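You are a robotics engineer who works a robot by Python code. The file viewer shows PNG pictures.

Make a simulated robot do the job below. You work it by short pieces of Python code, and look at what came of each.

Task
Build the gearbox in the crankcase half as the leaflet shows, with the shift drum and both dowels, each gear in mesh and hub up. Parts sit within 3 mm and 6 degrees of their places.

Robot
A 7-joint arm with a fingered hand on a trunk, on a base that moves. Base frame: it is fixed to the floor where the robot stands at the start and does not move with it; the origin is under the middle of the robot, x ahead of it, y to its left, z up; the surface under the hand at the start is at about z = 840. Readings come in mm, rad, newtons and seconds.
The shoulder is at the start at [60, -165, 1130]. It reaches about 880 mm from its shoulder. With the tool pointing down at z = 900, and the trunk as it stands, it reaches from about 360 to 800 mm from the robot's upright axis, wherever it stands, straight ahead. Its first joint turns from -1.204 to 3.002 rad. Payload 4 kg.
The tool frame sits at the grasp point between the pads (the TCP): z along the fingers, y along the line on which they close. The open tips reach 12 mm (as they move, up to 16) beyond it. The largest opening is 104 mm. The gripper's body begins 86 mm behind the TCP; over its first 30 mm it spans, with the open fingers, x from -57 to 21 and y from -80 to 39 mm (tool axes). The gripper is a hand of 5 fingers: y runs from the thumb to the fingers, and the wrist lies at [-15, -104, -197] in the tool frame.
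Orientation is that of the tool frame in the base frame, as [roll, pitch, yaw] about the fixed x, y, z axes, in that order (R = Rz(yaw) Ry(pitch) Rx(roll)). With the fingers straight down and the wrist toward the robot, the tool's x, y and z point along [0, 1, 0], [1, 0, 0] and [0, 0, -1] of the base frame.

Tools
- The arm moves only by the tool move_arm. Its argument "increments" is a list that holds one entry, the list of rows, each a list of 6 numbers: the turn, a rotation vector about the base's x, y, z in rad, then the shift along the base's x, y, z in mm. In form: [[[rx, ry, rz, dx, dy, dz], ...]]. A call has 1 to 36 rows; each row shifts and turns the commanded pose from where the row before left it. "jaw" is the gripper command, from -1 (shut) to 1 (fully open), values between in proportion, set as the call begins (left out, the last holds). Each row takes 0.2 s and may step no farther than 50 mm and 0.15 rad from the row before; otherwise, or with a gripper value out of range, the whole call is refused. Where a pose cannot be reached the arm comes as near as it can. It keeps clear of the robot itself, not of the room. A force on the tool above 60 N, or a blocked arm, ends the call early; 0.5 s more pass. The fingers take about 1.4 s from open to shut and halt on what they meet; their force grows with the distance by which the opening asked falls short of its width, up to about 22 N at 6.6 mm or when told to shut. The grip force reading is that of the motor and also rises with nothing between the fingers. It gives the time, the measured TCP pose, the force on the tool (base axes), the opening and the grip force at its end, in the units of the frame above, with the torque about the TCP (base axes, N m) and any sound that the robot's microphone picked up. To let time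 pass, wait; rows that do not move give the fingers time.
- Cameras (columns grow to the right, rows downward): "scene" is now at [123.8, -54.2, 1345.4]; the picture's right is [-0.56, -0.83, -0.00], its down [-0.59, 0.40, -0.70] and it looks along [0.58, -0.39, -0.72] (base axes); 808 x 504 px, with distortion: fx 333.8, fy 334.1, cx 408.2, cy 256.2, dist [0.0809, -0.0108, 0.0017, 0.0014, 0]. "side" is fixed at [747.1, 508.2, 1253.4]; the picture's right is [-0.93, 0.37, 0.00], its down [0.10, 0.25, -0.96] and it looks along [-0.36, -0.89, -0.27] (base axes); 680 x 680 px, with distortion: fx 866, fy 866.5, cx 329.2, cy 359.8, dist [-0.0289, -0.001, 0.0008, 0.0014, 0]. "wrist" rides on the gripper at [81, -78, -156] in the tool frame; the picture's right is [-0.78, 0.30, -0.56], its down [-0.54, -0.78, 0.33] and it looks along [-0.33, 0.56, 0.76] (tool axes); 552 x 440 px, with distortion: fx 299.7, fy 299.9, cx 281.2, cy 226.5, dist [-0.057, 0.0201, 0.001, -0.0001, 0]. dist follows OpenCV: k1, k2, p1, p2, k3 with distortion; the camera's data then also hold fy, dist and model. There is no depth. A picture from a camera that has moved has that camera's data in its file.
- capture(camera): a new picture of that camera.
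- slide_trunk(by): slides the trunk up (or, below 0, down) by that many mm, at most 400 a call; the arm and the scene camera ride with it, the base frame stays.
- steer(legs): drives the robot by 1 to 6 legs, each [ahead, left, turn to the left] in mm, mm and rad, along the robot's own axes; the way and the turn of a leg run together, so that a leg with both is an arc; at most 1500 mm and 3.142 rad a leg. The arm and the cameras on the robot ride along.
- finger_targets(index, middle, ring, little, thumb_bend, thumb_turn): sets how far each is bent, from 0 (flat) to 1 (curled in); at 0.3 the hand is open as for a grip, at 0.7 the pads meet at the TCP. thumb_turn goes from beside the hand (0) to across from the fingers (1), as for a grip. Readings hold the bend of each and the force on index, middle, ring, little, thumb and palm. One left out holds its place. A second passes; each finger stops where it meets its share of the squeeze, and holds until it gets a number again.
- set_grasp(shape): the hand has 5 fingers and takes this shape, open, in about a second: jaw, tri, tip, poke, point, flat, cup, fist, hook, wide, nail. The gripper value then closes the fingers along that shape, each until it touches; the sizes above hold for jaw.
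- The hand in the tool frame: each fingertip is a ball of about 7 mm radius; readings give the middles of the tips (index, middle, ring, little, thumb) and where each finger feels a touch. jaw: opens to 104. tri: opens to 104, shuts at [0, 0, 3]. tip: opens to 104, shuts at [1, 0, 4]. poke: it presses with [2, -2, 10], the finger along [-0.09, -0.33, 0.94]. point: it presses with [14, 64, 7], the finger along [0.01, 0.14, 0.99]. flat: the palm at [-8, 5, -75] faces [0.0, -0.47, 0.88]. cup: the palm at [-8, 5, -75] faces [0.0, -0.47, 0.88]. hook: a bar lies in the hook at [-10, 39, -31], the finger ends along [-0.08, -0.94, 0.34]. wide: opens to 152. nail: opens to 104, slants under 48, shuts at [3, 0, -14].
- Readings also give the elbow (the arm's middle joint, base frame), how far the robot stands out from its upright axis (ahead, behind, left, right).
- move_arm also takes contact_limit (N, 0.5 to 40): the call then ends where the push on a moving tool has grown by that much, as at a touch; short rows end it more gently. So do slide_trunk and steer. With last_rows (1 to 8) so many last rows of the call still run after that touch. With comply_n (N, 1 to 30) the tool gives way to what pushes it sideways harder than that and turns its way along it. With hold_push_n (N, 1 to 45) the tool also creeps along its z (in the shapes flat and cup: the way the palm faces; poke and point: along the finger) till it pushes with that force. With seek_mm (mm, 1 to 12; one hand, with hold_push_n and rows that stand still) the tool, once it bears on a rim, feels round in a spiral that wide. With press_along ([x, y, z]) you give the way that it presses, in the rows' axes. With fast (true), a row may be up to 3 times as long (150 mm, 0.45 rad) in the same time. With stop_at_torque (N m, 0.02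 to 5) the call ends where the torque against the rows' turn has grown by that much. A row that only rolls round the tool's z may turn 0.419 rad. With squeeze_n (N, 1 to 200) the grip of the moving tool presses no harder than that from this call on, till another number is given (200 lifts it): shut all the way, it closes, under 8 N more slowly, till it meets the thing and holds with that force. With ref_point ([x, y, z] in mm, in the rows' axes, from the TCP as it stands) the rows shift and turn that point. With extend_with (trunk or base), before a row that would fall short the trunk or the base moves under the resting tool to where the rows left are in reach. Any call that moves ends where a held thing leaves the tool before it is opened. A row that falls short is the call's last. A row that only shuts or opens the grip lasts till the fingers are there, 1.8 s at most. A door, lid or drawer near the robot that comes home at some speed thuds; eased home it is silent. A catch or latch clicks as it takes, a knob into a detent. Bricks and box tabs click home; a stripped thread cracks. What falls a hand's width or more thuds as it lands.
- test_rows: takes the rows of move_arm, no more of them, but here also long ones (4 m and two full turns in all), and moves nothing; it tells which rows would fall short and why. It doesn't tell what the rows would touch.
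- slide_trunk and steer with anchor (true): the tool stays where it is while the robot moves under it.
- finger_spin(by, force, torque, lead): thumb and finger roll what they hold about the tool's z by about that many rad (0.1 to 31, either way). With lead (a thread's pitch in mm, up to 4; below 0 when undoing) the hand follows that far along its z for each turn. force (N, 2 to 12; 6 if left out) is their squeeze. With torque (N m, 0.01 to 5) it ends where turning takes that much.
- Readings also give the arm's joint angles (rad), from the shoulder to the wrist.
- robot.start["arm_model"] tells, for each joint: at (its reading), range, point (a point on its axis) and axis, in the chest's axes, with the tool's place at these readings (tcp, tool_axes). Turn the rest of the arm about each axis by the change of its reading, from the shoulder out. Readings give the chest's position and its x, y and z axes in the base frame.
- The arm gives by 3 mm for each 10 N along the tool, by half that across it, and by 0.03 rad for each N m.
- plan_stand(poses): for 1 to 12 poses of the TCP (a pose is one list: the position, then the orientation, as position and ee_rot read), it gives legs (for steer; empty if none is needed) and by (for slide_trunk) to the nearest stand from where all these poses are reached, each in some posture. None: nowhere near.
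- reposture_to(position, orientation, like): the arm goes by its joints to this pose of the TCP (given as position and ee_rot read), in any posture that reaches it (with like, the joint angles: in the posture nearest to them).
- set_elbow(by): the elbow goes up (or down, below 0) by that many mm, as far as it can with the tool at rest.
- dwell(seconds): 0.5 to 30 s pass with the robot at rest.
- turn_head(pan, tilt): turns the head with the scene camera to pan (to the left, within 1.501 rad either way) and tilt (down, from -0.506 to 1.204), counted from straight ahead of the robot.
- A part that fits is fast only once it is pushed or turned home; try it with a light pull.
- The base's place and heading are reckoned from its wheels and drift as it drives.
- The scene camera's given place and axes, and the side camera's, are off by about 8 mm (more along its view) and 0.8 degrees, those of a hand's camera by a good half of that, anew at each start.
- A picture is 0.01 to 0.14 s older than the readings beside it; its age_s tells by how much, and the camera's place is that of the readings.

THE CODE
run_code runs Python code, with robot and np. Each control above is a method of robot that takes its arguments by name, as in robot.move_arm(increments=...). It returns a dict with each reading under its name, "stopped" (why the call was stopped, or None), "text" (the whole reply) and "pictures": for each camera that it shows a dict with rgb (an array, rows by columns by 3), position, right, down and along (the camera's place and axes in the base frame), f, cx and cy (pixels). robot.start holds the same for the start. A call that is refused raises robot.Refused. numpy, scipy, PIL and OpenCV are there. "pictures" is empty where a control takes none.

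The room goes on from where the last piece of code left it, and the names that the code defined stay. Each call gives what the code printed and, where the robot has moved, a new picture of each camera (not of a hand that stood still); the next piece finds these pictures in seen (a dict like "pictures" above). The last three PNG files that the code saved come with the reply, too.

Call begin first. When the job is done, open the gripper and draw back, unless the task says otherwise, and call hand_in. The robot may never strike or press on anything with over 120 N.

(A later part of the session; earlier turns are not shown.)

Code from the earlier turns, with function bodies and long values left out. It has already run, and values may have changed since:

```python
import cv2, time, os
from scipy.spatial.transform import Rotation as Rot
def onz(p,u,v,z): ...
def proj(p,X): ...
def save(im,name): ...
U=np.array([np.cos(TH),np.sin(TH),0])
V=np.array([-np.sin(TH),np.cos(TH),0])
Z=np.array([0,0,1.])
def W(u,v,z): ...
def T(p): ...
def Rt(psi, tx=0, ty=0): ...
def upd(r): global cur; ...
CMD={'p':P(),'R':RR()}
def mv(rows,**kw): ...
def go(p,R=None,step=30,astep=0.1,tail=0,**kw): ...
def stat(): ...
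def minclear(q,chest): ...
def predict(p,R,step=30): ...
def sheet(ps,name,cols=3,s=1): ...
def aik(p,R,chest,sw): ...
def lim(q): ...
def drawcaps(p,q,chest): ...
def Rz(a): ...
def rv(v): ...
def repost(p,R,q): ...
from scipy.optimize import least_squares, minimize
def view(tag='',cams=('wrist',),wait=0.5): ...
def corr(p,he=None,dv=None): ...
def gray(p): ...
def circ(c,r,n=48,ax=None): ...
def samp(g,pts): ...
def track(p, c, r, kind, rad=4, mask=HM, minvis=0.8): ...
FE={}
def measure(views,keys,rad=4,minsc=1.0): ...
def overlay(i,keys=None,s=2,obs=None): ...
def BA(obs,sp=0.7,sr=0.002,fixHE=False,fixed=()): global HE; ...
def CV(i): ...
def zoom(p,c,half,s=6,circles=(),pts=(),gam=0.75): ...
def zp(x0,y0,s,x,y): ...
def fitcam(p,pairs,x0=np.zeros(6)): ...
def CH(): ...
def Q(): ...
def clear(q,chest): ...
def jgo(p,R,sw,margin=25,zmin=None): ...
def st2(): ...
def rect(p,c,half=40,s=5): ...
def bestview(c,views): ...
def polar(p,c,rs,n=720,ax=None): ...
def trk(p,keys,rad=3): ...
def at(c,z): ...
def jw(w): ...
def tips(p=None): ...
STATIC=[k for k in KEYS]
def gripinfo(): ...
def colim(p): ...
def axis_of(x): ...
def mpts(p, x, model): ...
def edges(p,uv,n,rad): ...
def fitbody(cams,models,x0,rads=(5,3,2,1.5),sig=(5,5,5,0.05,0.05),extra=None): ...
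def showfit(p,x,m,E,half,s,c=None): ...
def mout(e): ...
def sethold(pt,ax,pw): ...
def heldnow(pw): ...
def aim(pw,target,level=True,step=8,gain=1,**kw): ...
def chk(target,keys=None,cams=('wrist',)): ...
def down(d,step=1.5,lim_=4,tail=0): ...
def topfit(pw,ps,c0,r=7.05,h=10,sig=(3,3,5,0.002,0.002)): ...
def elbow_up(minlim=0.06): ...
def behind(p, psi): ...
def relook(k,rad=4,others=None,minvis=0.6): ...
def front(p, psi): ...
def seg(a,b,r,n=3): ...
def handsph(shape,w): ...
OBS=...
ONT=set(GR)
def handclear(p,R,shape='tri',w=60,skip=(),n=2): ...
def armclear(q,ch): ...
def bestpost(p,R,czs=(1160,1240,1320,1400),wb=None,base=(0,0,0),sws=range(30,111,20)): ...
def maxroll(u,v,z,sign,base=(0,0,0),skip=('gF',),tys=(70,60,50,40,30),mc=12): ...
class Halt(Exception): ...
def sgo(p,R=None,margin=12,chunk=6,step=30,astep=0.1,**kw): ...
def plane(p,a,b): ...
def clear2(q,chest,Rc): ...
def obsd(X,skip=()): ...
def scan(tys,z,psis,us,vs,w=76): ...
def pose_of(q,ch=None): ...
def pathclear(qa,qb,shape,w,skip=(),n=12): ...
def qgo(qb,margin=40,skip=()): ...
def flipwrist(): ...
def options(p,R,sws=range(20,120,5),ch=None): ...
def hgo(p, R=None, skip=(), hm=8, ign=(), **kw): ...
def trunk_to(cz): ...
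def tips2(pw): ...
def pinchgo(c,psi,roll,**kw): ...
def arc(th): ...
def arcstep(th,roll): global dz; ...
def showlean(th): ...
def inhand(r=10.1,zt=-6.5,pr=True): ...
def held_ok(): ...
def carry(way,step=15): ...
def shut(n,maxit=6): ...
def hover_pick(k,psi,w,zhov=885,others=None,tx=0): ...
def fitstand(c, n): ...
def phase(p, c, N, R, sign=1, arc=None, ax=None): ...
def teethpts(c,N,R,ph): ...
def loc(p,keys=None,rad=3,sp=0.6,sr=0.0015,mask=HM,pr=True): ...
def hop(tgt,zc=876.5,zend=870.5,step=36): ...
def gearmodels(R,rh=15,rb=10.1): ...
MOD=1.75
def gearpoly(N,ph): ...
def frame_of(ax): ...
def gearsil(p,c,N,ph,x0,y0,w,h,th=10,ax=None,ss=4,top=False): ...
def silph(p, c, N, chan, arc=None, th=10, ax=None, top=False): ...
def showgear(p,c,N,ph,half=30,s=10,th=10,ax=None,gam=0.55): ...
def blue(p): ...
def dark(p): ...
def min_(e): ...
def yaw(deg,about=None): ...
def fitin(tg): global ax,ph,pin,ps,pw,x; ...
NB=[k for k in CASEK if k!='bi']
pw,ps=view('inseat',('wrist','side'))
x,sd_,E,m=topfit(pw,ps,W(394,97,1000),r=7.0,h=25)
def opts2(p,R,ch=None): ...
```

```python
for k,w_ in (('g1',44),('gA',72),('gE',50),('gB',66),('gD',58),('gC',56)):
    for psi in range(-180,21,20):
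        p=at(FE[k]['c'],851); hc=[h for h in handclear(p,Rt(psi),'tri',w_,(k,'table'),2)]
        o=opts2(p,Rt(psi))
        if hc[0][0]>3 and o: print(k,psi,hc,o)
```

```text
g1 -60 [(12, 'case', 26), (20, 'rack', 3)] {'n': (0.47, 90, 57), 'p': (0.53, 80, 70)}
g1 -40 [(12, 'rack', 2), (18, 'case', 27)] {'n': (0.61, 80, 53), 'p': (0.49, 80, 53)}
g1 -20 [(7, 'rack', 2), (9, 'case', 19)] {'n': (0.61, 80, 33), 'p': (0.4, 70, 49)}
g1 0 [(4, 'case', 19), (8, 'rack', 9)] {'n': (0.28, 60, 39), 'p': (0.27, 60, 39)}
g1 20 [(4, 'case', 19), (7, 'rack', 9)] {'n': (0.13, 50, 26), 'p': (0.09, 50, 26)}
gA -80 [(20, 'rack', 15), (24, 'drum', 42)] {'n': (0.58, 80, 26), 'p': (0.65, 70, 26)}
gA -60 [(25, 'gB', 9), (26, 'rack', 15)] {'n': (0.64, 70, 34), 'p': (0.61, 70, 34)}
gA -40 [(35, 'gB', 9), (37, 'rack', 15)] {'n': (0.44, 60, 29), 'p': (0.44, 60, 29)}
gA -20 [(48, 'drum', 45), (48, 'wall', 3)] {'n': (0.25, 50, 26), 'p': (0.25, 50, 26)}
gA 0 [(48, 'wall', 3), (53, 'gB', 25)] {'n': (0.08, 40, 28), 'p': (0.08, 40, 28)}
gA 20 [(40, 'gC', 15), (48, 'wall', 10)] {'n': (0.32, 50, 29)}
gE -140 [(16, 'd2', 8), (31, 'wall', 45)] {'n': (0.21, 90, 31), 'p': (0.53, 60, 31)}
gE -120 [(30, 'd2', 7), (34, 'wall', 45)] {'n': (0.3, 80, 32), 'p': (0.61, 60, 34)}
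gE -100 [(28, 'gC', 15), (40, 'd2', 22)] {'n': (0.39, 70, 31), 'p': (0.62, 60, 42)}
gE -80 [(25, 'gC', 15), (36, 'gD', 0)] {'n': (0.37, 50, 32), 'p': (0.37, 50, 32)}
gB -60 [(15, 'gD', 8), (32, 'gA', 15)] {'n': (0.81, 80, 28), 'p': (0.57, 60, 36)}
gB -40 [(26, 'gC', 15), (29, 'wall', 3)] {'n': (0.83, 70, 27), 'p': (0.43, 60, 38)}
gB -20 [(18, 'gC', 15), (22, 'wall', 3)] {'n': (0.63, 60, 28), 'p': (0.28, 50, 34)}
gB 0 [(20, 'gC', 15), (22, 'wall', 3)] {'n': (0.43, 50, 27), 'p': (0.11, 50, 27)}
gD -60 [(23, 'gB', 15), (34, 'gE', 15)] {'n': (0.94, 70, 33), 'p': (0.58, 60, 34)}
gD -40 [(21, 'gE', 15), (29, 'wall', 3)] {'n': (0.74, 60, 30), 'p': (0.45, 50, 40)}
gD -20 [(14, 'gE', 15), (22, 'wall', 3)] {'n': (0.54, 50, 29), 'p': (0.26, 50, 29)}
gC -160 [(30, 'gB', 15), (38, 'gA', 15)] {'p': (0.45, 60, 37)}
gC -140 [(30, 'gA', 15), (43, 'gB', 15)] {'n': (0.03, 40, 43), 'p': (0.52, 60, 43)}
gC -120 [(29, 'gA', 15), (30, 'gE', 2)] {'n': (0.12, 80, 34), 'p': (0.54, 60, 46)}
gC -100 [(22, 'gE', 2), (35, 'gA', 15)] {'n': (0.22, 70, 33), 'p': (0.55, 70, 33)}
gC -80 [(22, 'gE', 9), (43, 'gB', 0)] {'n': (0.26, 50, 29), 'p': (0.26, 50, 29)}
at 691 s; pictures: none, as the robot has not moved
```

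```python
NT={'gF':36,'gA':32,'gB':28,'gC':24,'gD':25,'gE':20,'g1':17}
def gearfit(p,c,N,chan,ph=None,arc=None,ax=None,th=10,pr=True):
    R=MOD*(N/2+1); e1,e2,ax=frame_of(ax); q=np.r_[proj(p,circ(c,R+5,32,ax)),proj(p,circ(c-th*ax,R+5,32,ax))]
    x0,y0=np.maximum(np.floor(q.min(0)).astype(int),0); x1,y1=np.minimum(np.ceil(q.max(0)).astype(int),[chan.shape[1],chan.shape[0]]); w,h=x1-x0,y1-y0
    I=chan[y0:y1,x0:x1].astype(np.float32)
    for it in range(2):
        if ph is None or it: ph=silph(p,c,N,chan,arc,th,ax)[0]
        m=gearsil(p,c,N,ph,x0,y0,w,h,th,ax); b=cv2.GaussianBlur(m,(0,0),2.5); wt=((b>0.08)&(b<0.92)).astype(np.float32)
        if arc is not None:
            w2=np.zeros((h,w),np.float32)
            for a0,a1 in arc:
                an=np.radians(np.linspace(a0,a1,30))[:,None]
                for hh in (0,th/2,th): cv2.fillPoly(w2,[(proj(p,np.r_[[c-hh*ax],c-hh*ax+(R+5)*(np.cos(an)*e1+np.sin(an)*e2)])-[x0,y0]).round().astype(np.int32)],1)
            wt*=w2
        s=wt>0; Ii=I[s]-I[s].mean(); Ii/=np.linalg.norm(Ii)
        def f(y):
            mm=gearsil(p,c+y[0]*e1+y[1]*e2,N,ph+y[2]*57/R,x0,y0,w,h,th,ax)[s]; mm=mm-mm.mean(); return -(mm@Ii)/np.linalg.norm(mm)
        o=minimize(f,np.zeros(3),method='Nelder-Mead',options=dict(xatol=0.03,fatol=1e-4,initial_simplex=np.vstack([np.zeros(3),0.7*np.eye(3)])))
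        c=c+o.x[0]*e1+o.x[1]*e2; ph=(ph+o.x[2]*57/R)%(360/N)
    if pr: print('gearfit',T(c),'ph',round(ph,2),'corr',round(-o.fun,3))
    return c,ph,-o.fun
hgo(W(480,110,1050),Rt(-30),jaw=jw(46)); hgo(W(551,128.5,1000),Rt(-50)); hgo(W(551,128.5,900),step=20,skip=('g1',)); st2()
pw=view('g1'); loc(pw,[k for k in STATIC if k not in('bi','bo','tin','tout','g1','gF')])
c,ph,sc_=gearfit(CV(pw),at(FE['g1']['c'],850.5),17,blue(pw))
c2,ph2,sc_=gearfit(CV(pw),at(FE['g1']['c'],850.5),17,dark(pw))
save(np.hstack([showgear(CV(pw),c,17,ph,40,8),zoom(CV(pw),c,40,8,circles=[(c+8*Z,7.3),(c+8*Z,11.5)],gam=0.5)]),'a.png')
```

```text
uvz [549.23 129.54 899.9 ] sw 74 q [ 1.25  0.21 -2.04  1.22 -2.15  1.49 -0.61] lim 0.52 (95, 'fore') fore (95, 249) cz 1395.6 F [0.09 0.04 0.2 ] None
loc n 4 maxres 0.72 tcp [548.86 128.34 899.19] -cmd [-2.14 -0.16 -0.81] R [-0.35 -0.05 -0.03]
gearfit [551.27 125.59 850.5 ] ph 2.82 corr 0.775
gearfit [551.29 127.88 850.5 ] ph 1.74 corr 0.871
at 696 s; pictures: scene, wrist, side, a.png
```

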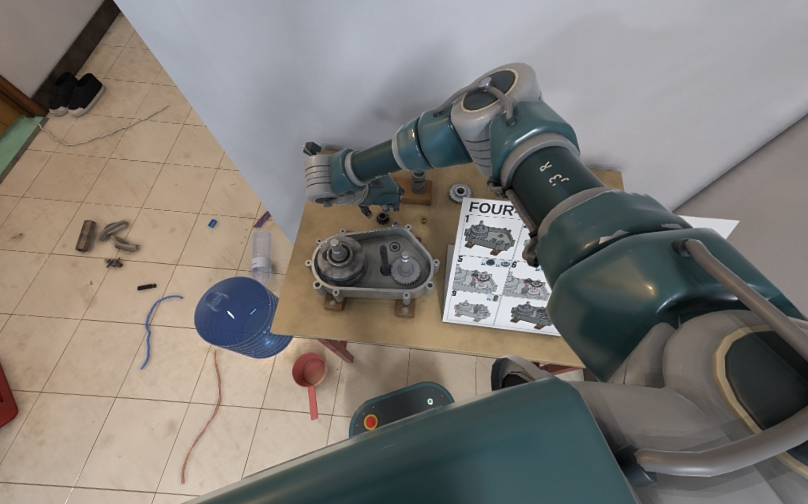

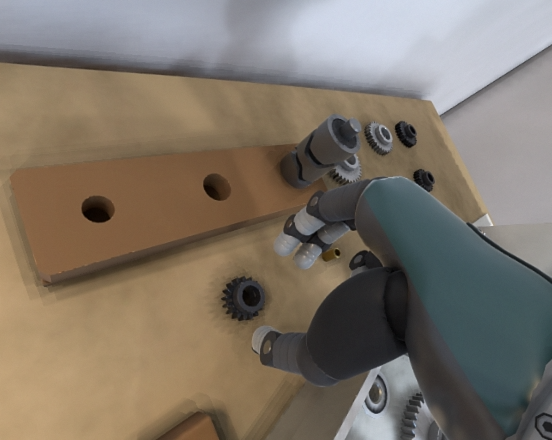

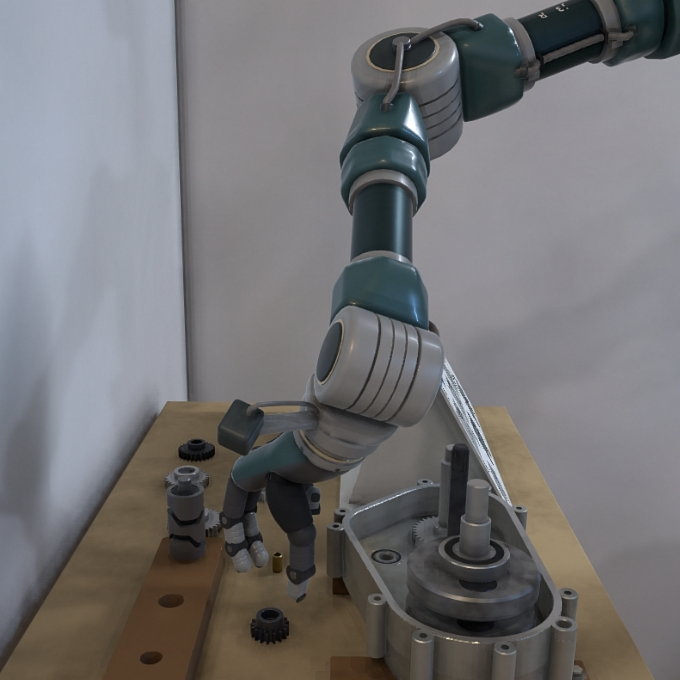

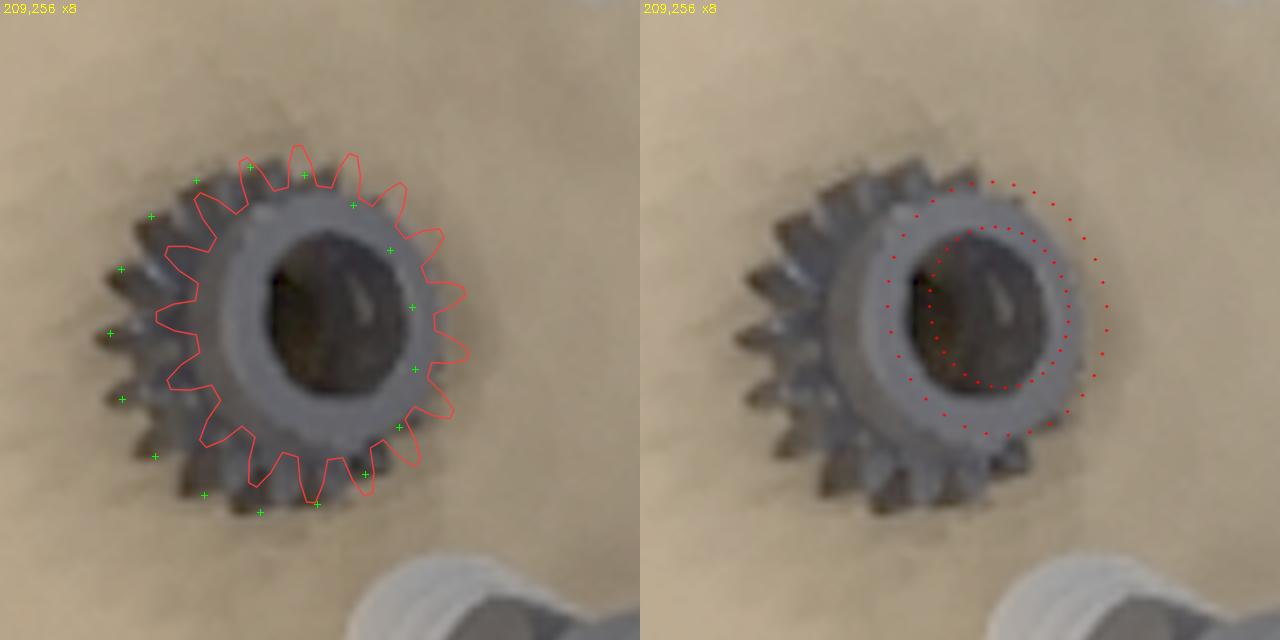

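```python
TK=[k for k in STATIC if k not in('bi','bo','tin','tout','g1','gF')]
FE['g1']['c']=at(c2,858.5)
go(CMD['p']+at(c2-pw['tcp'],0)-(pw['tcp'][2]-866)*Z,Rt(-50,-0.5,0),step=10,jaw=jw(43))
pw=view('g1'); loc(pw,TK)
c2,ph2,sc_=gearfit(CV(pw),c2,17,dark(pw),arc=[(-10,100)])
t=track(CV(pw),FE['g1']['c'],7.3,'hole',4,mask=None); c=onz(CV(pw),*t[0],858.5); print('bore',T(c),t)
print('in tool',pw['Rtool'].T@(c-pw['tcp']))
save(np.hstack([showgear(CV(pw),c2,17,ph2,40,8),zoom(CV(pw),c,40,8,circles=[(c,7.3),(c,11.5)],gam=0.5)]),'a.png')
```

```text
loc n 5 maxres 0.89 tcp [550.98 129.17 865.83] -cmd [-2.45  1.13 -0.98] R [ 0.01 -0.1  -0.16]
gearfit [551.25 129.4  850.5 ] ph 1.29 corr 0.959
bore [551.56 129.96 858.5 ] (array([276.47, 290.75]), np.float64(1.0399143365921915), np.float64(4.723687320440372))
in tool [ 0.94 -0.3   7.33]
at 698 s; pictures: scene, wrist, side, a.png
```

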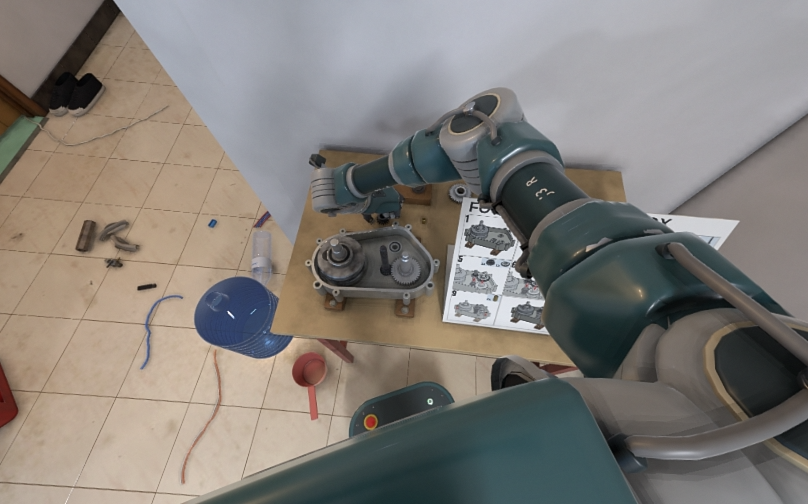

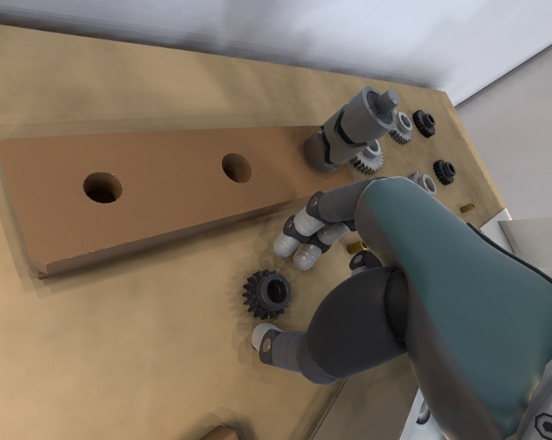

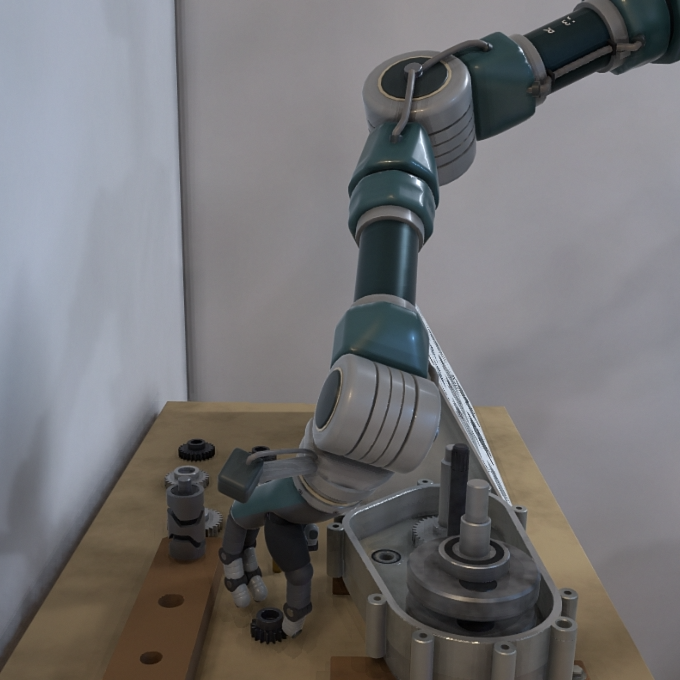

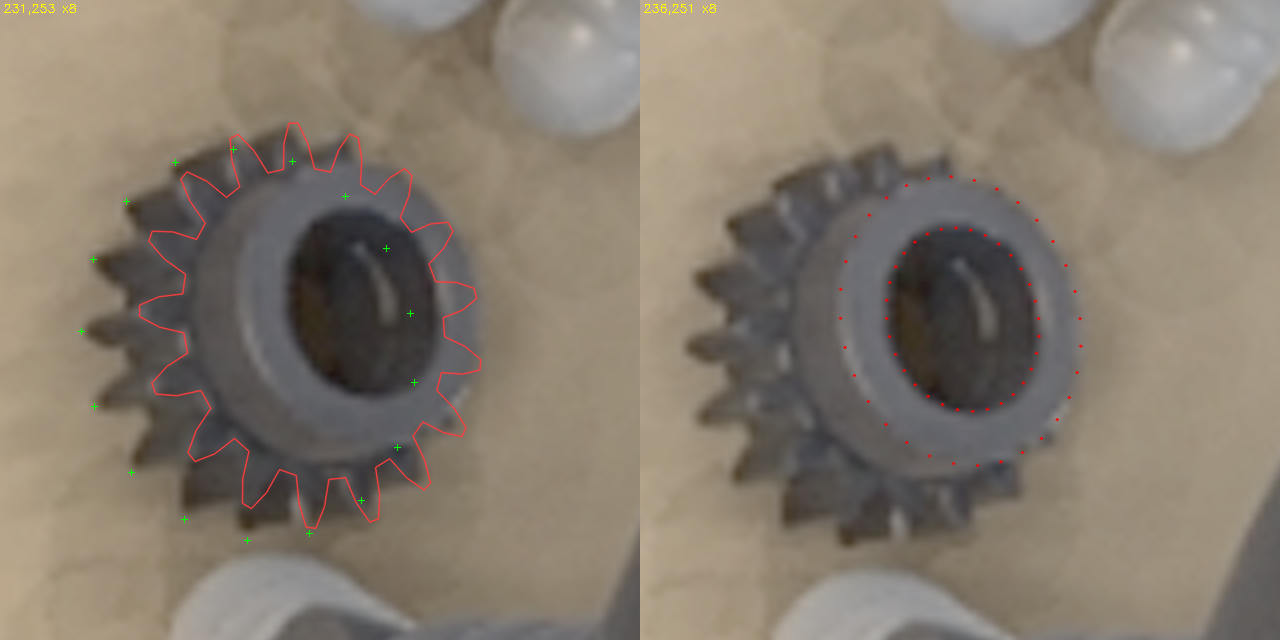

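```python
go(CMD['p']+at(c-pw['tcp'],0)*0.5-9*Z,step=5)
down(9,step=1.0,lim_=2.5); gripinfo()
go(CMD['p']-1.0*Z,step=0.5); upd(robot.dwell(seconds=0.5)); gripinfo()
shut(9); t=inhand(7.3,-7)
go(CMD['p']+5*Z,step=2.5); t=inhand(7.3,-7)
for i in range(3):
    upd(robot.dwell(seconds=5)); t=inhand(7.3,-7)
gripinfo()
pw,ps=view('g1',('wrist','side'),wait=0); loc(pw,TK)
sheet([zoom(CV(pw),pw['tcp'],40,8,gam=0.55),zoom(CV(ps),pw['tcp'],40,8,gam=0.55)],'a.png',2)
```

```text
STOPPED: stopped in row 7: the force on the tool changed by as much as was asked; the commanded pose now lies on the row's line, as far along as the tool got
down: z 852.3 moved 5.5 F [ 0.11 -0.44  0.31] Tq [ 0.01  0.03 -0.01] 
w 43.5 gf 0.0 ff [0.1, 0.0, 0.1, 0.0, 0.8, 0.0] tips [[9.0, 28.6, 3.2], [-8.8, 28.9, 4.5], [0.4, -28.8, 3.3]] touch [None, None, None, None, [3.8, -32.7, 12.5]] F [ 0.11 -0.44  0.31]
w 44.0 gf 0.1 ff [0.0, 0.0, 0.0, 0.1, 3.4, 0.0] tips [[9.0, 28.6, 3.2], [-8.8, 28.9, 4.5], [0.2, -29.2, 3.1]] touch [None, None, None, None, [2.3, -33.3, 11.3]] F [-0.22 -0.87  4.08]
w 24.7 gf 8.6 ff [4.2, 5.4, 0.0, 0.1, 11.4, 0.0] tips [[8.5, 16.5, 4.4], [-9.1, 16.7, 3.9], [-0.1, -23.9, 3.0]] touch [[7.5, 12.6, 3.4], [-7.4, 13.4, 4.1], None, None, [1.5, -19.9, 4.6]] F [-0.34  0.64  2.57]
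  t 705.0 bore px [288.41 291.38] scale 1.038 w 24.7 [[7.5, 12.6, 3.4], [-7.4, 13.4, 4.1], [1.5, -19.9, 4.6]]
  t 705.7 bore px [288.76 291.52] scale 1.025 w 24.3 [[7.0, 12.8, 4.0], [-6.9, 13.0, 3.2], [-0.3, -17.5, 3.7]]
  t 710.7 bore px [288.51 292.34] scale 1.043 w 24.0 [[6.8, 12.2, 3.4], [-8.1, 12.0, 3.6], [-0.3, -18.6, 2.7]]
  t 715.7 bore px [289.06 292.99] scale 1.042 w 24.6 [[7.1, 12.1, 4.0], [-7.7, 12.0, 3.8], [-1.1, -18.9, 3.0]]
  t 720.7 bore px [289.06 292.99] scale 1.043 w 24.6 [[7.0, 12.0, 3.9], [-8.3, 12.7, 2.7], [-0.8, -18.3, 2.5]]
w 24.6 gf 9.0 ff [4.2, 6.1, 0.1, 0.0, 9.5, 0.0] tips [[8.5, 16.4, 4.7], [-9.2, 16.1, 2.5], [-0.2, -23.7, 3.2]] touch [[7.0, 12.0, 3.9], [-8.3, 12.7, 2.7], None, None, [-0.8, -18.3, 2.5]] F [-0.06 -0.01 -0.56]
loc n 3 maxres 0.2 tcp [551.92 128.59 856.34] -cmd [-1.79  0.16 -0.96] R [ 0.04 -0.22 -0.03]
at 721 s; pictures: scene, wrist, side, a.png
```

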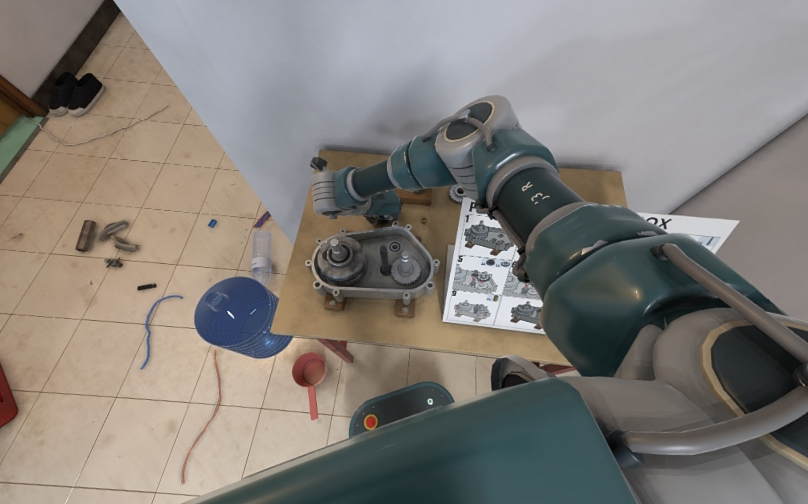

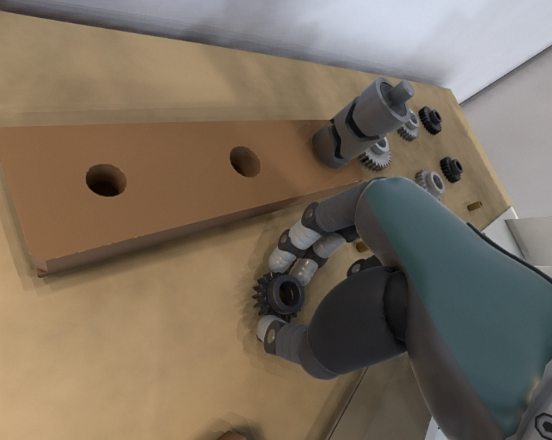

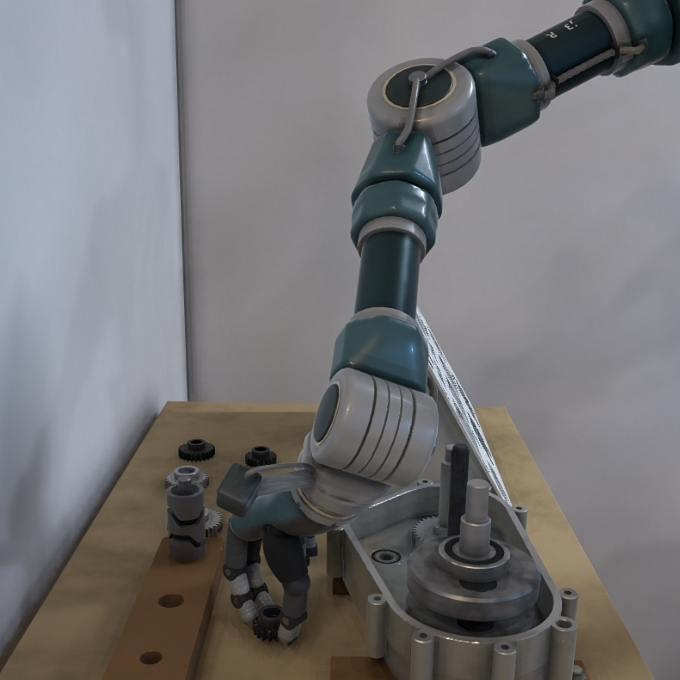

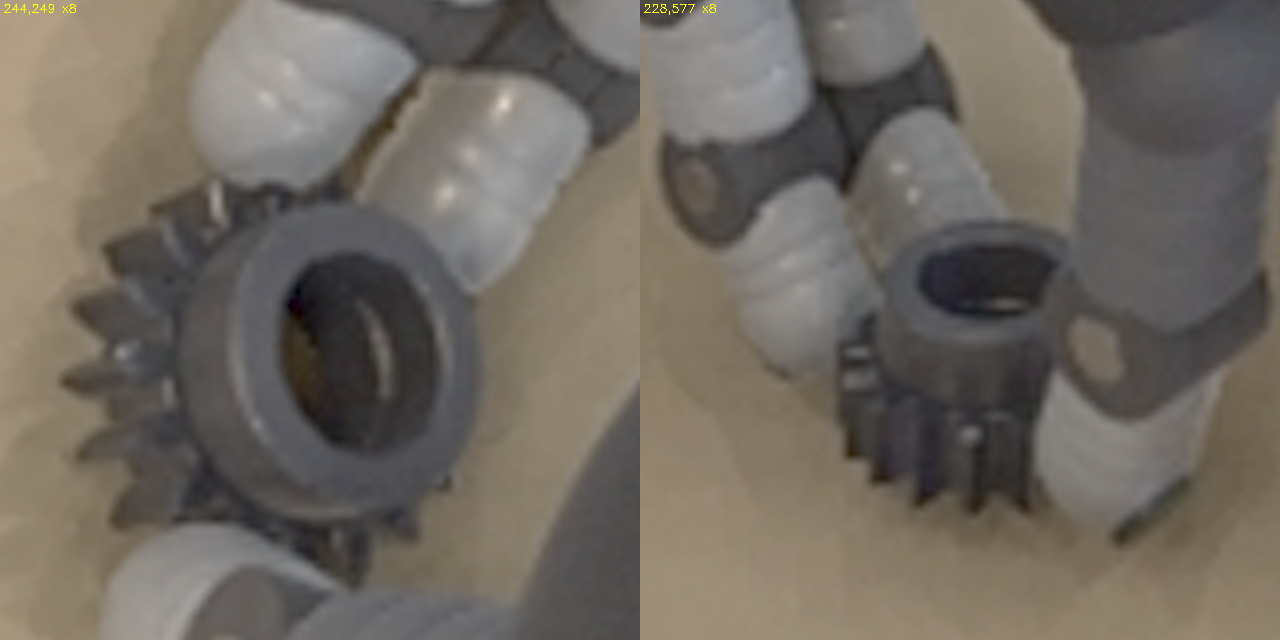

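```python
def bmodels(rh=11.5,rb=7.45):
    mw=[('ring',0,rb,'all'),('ring',-8,rh,(-60,60)),('ring',-0.4,rh,(120,240)),('ring',-17.3,rb-0.2,(155,205))]
    ms=[('ring',0,rb,'all'),('ring',-0.4,rh,(130,230))]
    return [mw,ms]
M=bmodels(); g0=pw['tcp']+pw['Rtool']@np.array([0,-2.5,-6.5])
x,sd_,E=fitbody([CV(pw),CV(ps)],M,np.r_[g0,0,0],rads=(4,3,2,1.5),sig=(5,5,5,0.1,0.1)); ax=axis_of(x)
print(T(x[:3]),np.degrees(x[3:]),sd_); sethold(x[:3]-18*ax,ax,pw)
c2,ph2,sc_=gearfit(CV(pw),x[:3]-8*ax,17,dark(pw),arc=[(10,90)],ax=ax); print(T(x[:3]-8*ax))
sheet([showfit(CV(pw),x,M[0],E[0],35,8,x[:3]-5*Z),showfit(CV(ps),x,M[1],E[1],35,8,x[:3]-5*Z),showgear(CV(pw),x[:3]-8*ax,17,ph2,35,8,ax=ax),showgear(CV(ps),x[:3]-8*ax,17,ph2,35,8,ax=ax)],'a.png',2)
```

```text
[549.1  130.56 862.2 ] [0.01 1.83] [0.11 0.15 0.19 0.01 0.01]
held in tool [-1.32 -2.98 12.1 ] [ 1.37 -0.97]
gearfit [549.04 130.08 854.21] ph 2.14 corr 0.926
[549.1  130.31 854.21]
at 721 s; pictures: a.png
```

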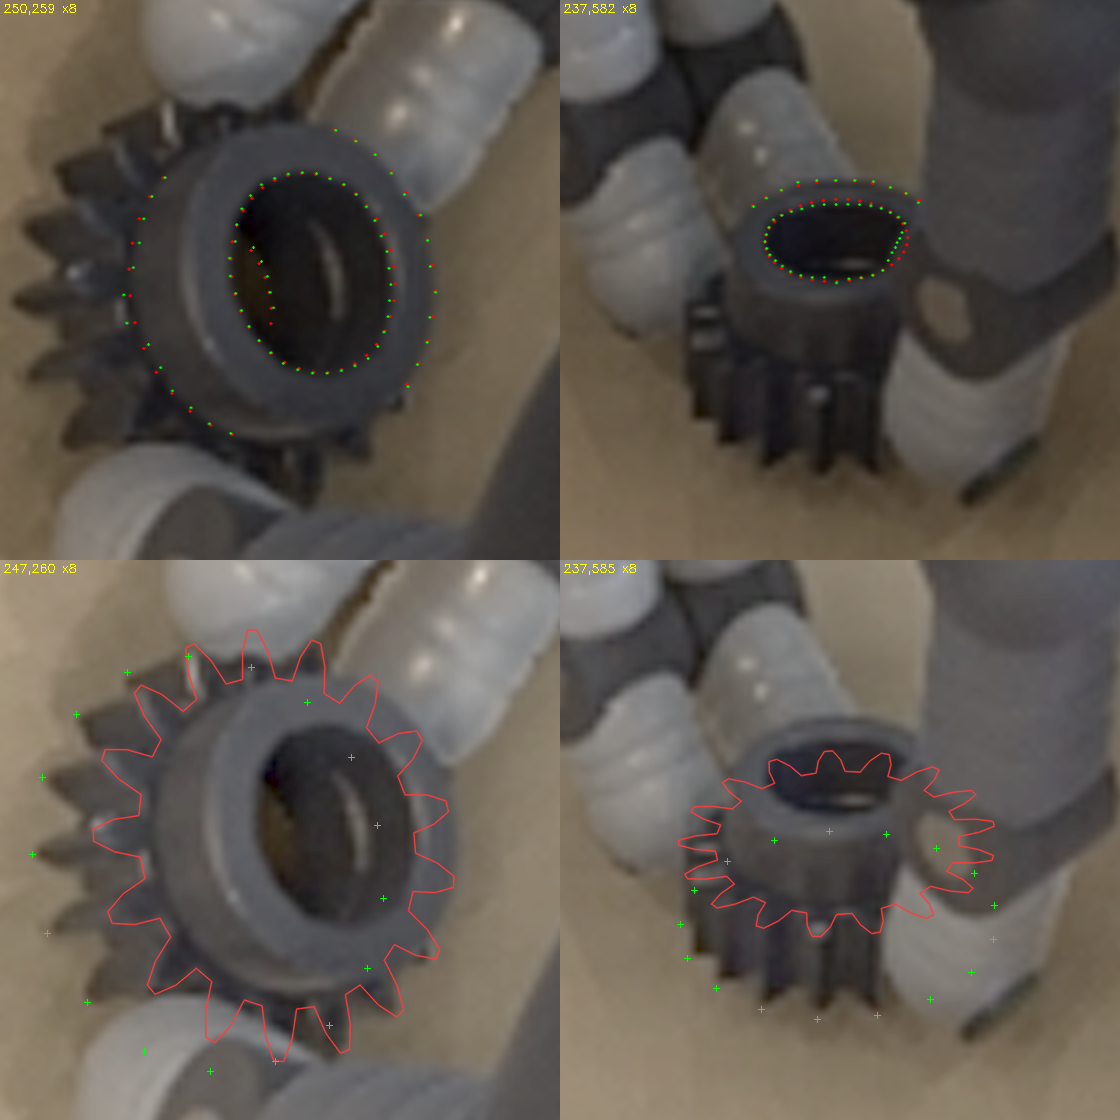

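```python
ONT.discard('g1')
def checkway(way,w,skip=(),pr=True):
    pp=CMD['p'].copy(); Rr=CMD['R'].copy(); worst={}; rows=[]
    for (u,v,z,psi,n) in way:
        p1=W(u,v,z); R1=Rt(psi,-0.5,0); dw=Rot.from_matrix(R1@Rr.T).as_rotvec()/n; dp=(p1-pp)/n
        for i in range(n):
            rows.append(list(dw)+list(dp)); pp=pp+dp; Rr=rv(dw)@Rr
            for h in handclear(pp,Rr,'tri',w,skip,4): worst[h[1]]=min(worst.get(h[1],999),h[0])
    if pr: print(len(rows),'rows; max step',round(max(np.linalg.norm(r[3:]) for r in rows),1),round(max(np.linalg.norm(r[:3]) for r in rows),3),sorted((v,k) for k,v in worst.items())[:6])
    return rows
u0,v0,z0=T(CMD['p']); print(u0,v0,z0)
off=T(at(heldnow(pw)[0]-CMD['p'],0)); print('gear-cmd',off)
gA=T(FE['gA']['c'])
way=[(u0,v0,868,-50,1),(u0+4,v0-10,880,-52,1),(566,40,882,-60,2),(572,-20,882,-60,2),(gA[0]-off[0]-10,gA[1]-off[1]+3,880,-60,2),(gA[0]-off[0],gA[1]-off[1],877,-60,1),(gA[0]-off[0],gA[1]-off[1],874,-60,1)]
rows=checkway(way,26,('table',))
print(predict(W(*way[-1][:3]),Rt(-60)),predict(W(572,-20,882),Rt(-60)))
print(robot.test_rows(increments=[rows])['text'])
```

```text
553.7170434124332 128.43491138302187 857.3
gear-cmd [-4.62  1.56  0.  ]
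10 rows; max step 40.2 0.07 [(11, 'drum'), (11, 'gA'), (18, 'case'), (20, 'd1'), (20, 'rack'), (48, 'crank')]
((39, 'fore'), np.float64(0.0027287971713440156), array([ 1.23,  0.56, -2.07,  1.12, -2.15,  1.24, -0.76])) ((24, 'fore'), np.float64(0.003831018048696857), array([ 1.25,  0.54, -2.09,  1.4 , -2.18,  1.4 , -0.52]))
every row is in reach
fingertips at the last pose, as now bent (base frame): [[583.0, -325.0, 870.0], [566.0, -327.0, 871.0], [548.0, -307.0, 939.0], [536.0, -307.0, 944.0], [569.0, -286.0, 870.0]]
at 721 s; pictures: scene, wrist, side
```

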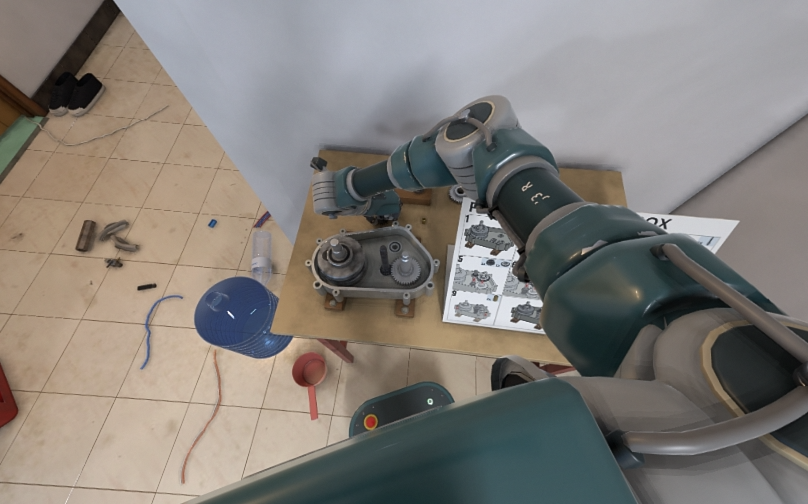

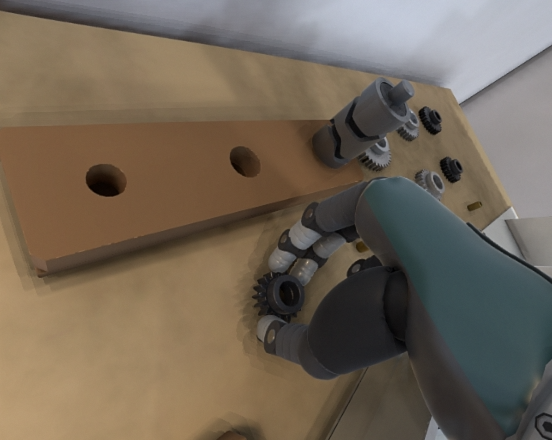

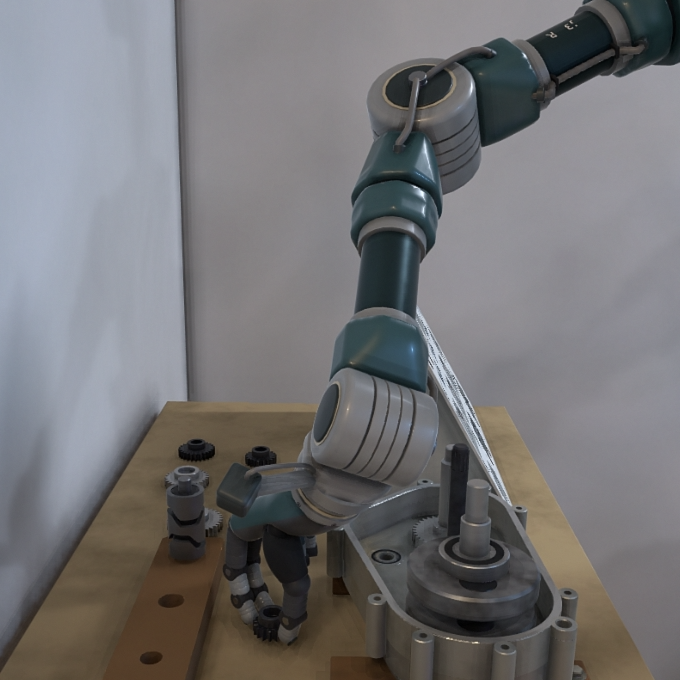

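```python
elbow_up(0.2); st2(); t=inhand(7.3,-7)
way=[(u0,v0,868,-50,1),(u0+4,v0-10,880,-52,1),(562,50,882,-60,2),(572,-45,882,-60,3),(gA[0]-off[0]-10,gA[1]-off[1],880,-60,2),(gA[0]-off[0],gA[1]-off[1],877,-60,1),(gA[0]-off[0],gA[1]-off[1],874,-60,1)]
rows=checkway(way,26,('table',))
print(predict(W(*way[-1][:3]),Rt(-60))[0],predict(W(572,-45,882),Rt(-60))[0])
```

```text
uvz [552.29 128.97 856.7 ] sw 55 q [ 1.28  0.07 -2.35  1.05 -1.93  1.26 -0.55] lim 0.22 (104, 'fore') fore (104, 247) cz 1399.1 F [-0.63 -0.04 -0.4 ] None
  t 721.8 bore px [288.78 292.67] scale 1.053 w 23.8 [[7.0, 12.4, 4.1], [-7.5, 12.6, 3.6], [-1.7, -19.2, 3.2]]
11 rows; max step 35.5 0.07 [(11, 'gA'), (14, 'drum'), (18, 'case'), (21, 'd1'), (23, 'rack'), (48, 'crank')]
(55, 'fore') (27, 'fore')
at 722 s; pictures: scene, wrist, side
```

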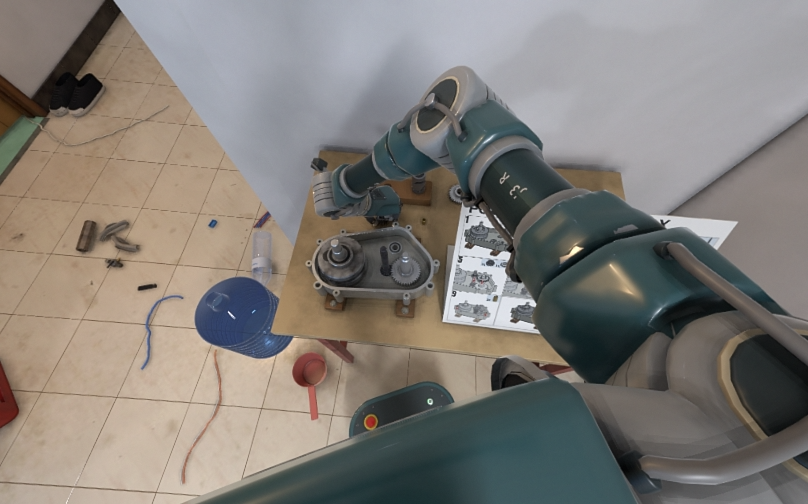

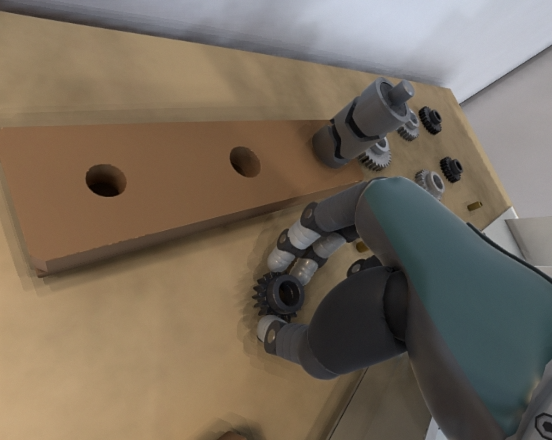

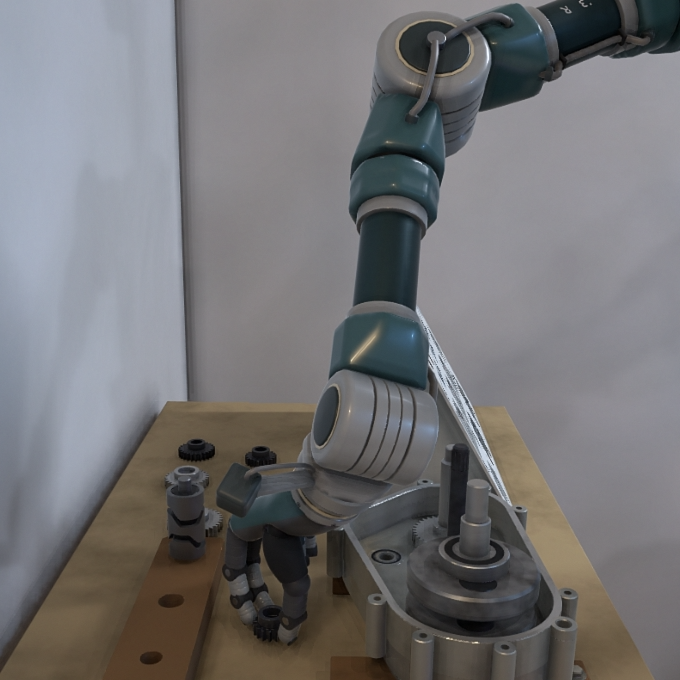

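```python
Rz_=rv(np.radians(-20)*Z); o2=T(Rz_@W(*off)-Rz_@W(0,0,0)) if False else T(Rz_@(off[0]*U+off[1]*V))
print(o2)
way=[(u0,v0,868,-50,1),(u0+4,v0-10,880,-55,1),(564,50,882,-70,2),(578,-45,882,-78,3),(gA[0]-o2[0]-10,gA[1]-o2[1],880,-70,2),(gA[0]-o2[0],gA[1]-o2[1],877,-70,1),(gA[0]-o2[0],gA[1]-o2[1],874,-70,1)]
rows=checkway(way,26,('table',))
a,b=predict(W(*way[-1][:3]),Rt(-70))[0],predict(W(578,-45,882),Rt(-78))[0]; print(a,b)
if min(a[0],b[0])>30:
    mv(rows); gripinfo(); st2()
    pw=view('g1',wait=0); loc(pw,['gB','gC','gD','gE']); pt,ax=heldnow(pw); print('gear bottom - gA',T(pt-FE['gA']['c'])); t=inhand(7.3,-7)
    save(zoom(CV(pw),pt,70,6,circles=[(FE['gA']['c'],15),(FE['gA']['c']-8*Z,29.5)],gam=0.6),'a.png')
```

```text
[-3.81  3.04  0.  ]
11 rows; max step 34.4 0.131 [(11, 'gA'), (16, 'drum'), (18, 'case'), (20, 'd1'), (23, 'rack'), (41, 'wall')]
(40, 'cam') (49, 'fore')
w 24.3 gf 9.8 ff [4.5, 5.2, 0.1, 0.1, 9.6, 0.0] tips [[8.2, 16.8, 3.6], [-9.8, 15.0, 3.4], [-0.2, -23.7, 3.2]] touch [[7.5, 11.9, 4.1], [-8.5, 10.5, 3.4], None, None, [0.2, -18.7, 2.5]] F [ 0.17 -0.15 -1.4 ]
uvz [647.62 -68.26 873.3 ] sw 59 q [ 1.25  0.48 -2.14  1.01 -1.99  1.28 -0.67] lim 0.42 (39, 'cam') fore (65, 122) cz 1397.5 F [ 0.17 -0.15 -1.4 ] None
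loc n 1 maxres 0.03 tcp [645.95 -68.74 874.22] -cmd [-2.97 -1.02  0.22] R [-0.56 -0.11 -0.15]
gear bottom - gA [-1.34 -1.92  3.73]
  t 724.9 bore px [288.44 290.77] scale 0.801 w 24.3 [[7.5, 11.9, 4.1], [-8.5, 10.5, 3.4], [0.2, -18.7, 2.5]]
at 725 s; pictures: scene, wrist, side, a.png
```

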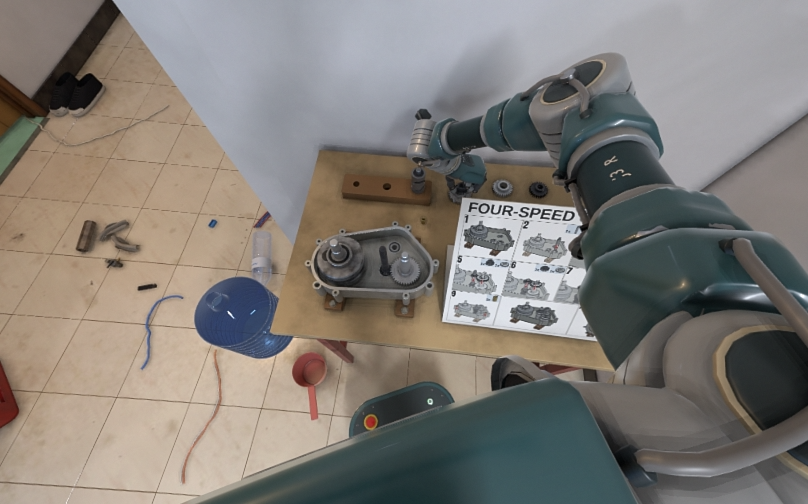

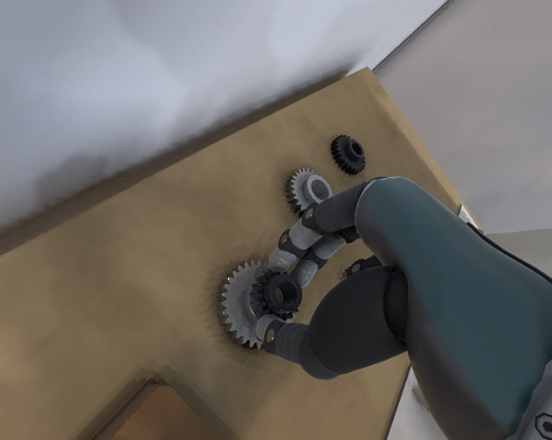

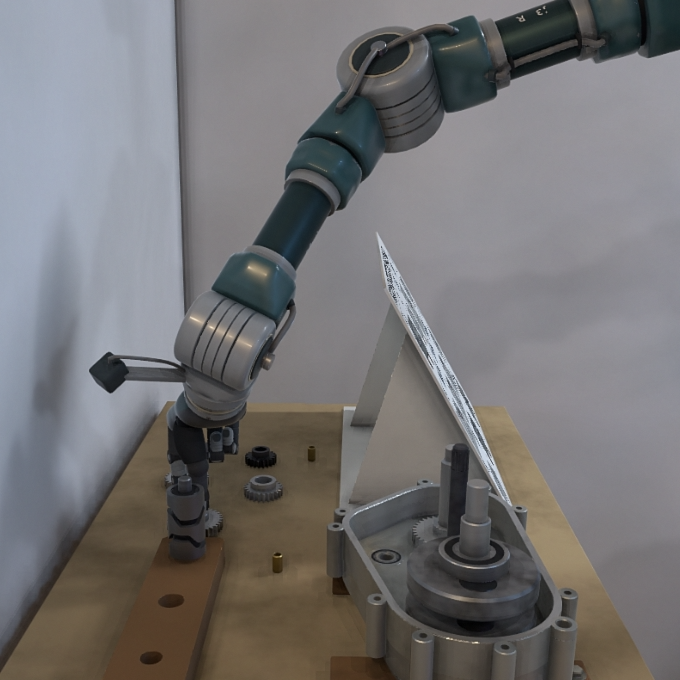

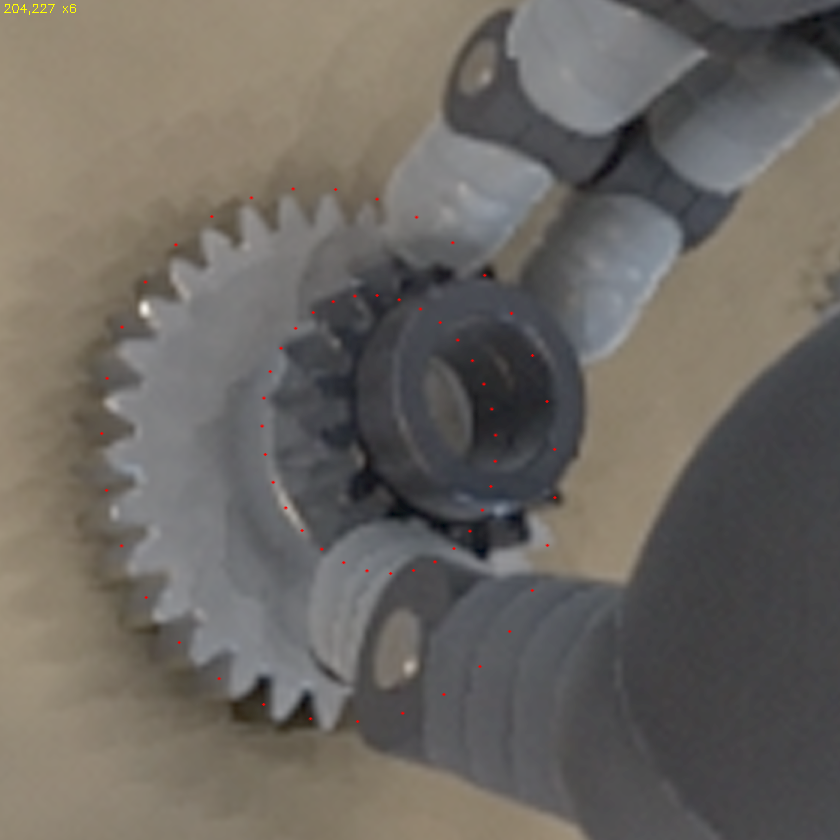

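```python
go(CMD['p']+0.8*U+1.2*V-1*Z,step=2)
down(5,step=1,lim_=2.5)
pw=view('g1',wait=0); loc(pw,['gB','gC','gD','gE']); pt,ax=heldnow(pw); print('gear bottom - gA',T(pt-FE['gA']['c'])); gripinfo()
save(zoom(CV(pw),pt,70,6,circles=[(FE['gA']['c'],15),(FE['gA']['c']+18*Z,11.5)],gam=0.6),'a.png')
```

```text
STOPPED: stopped in row 5: the force on the tool changed by as much as was asked; the commanded pose now lies on the row's line, as far along as the tool got
down: z 870.5 moved 2.5 F [0.07 0.42 0.87] Tq [-0.01  0.03 -0.04] 
loc n 1 maxres 0.04 tcp [646.47 -66.61 870.04] -cmd [-3.24 -0.09 -0.46] R [-0.   -0.16 -0.04]
gear bottom - gA [-0.81  0.21 -0.45]
w 24.3 gf 9.2 ff [4.6, 5.6, 0.0, 0.0, 10.2, 0.1] tips [[8.2, 16.8, 3.6], [-8.5, 15.2, 2.9], [-2.3, -23.7, 2.6]] touch [[6.8, 11.7, 4.2], [-8.2, 10.4, 3.1], None, None, [-1.6, -18.7, 2.8]] F [0.07 0.42 0.87]
at 728 s; pictures: scene, wrist, side, a.png
```

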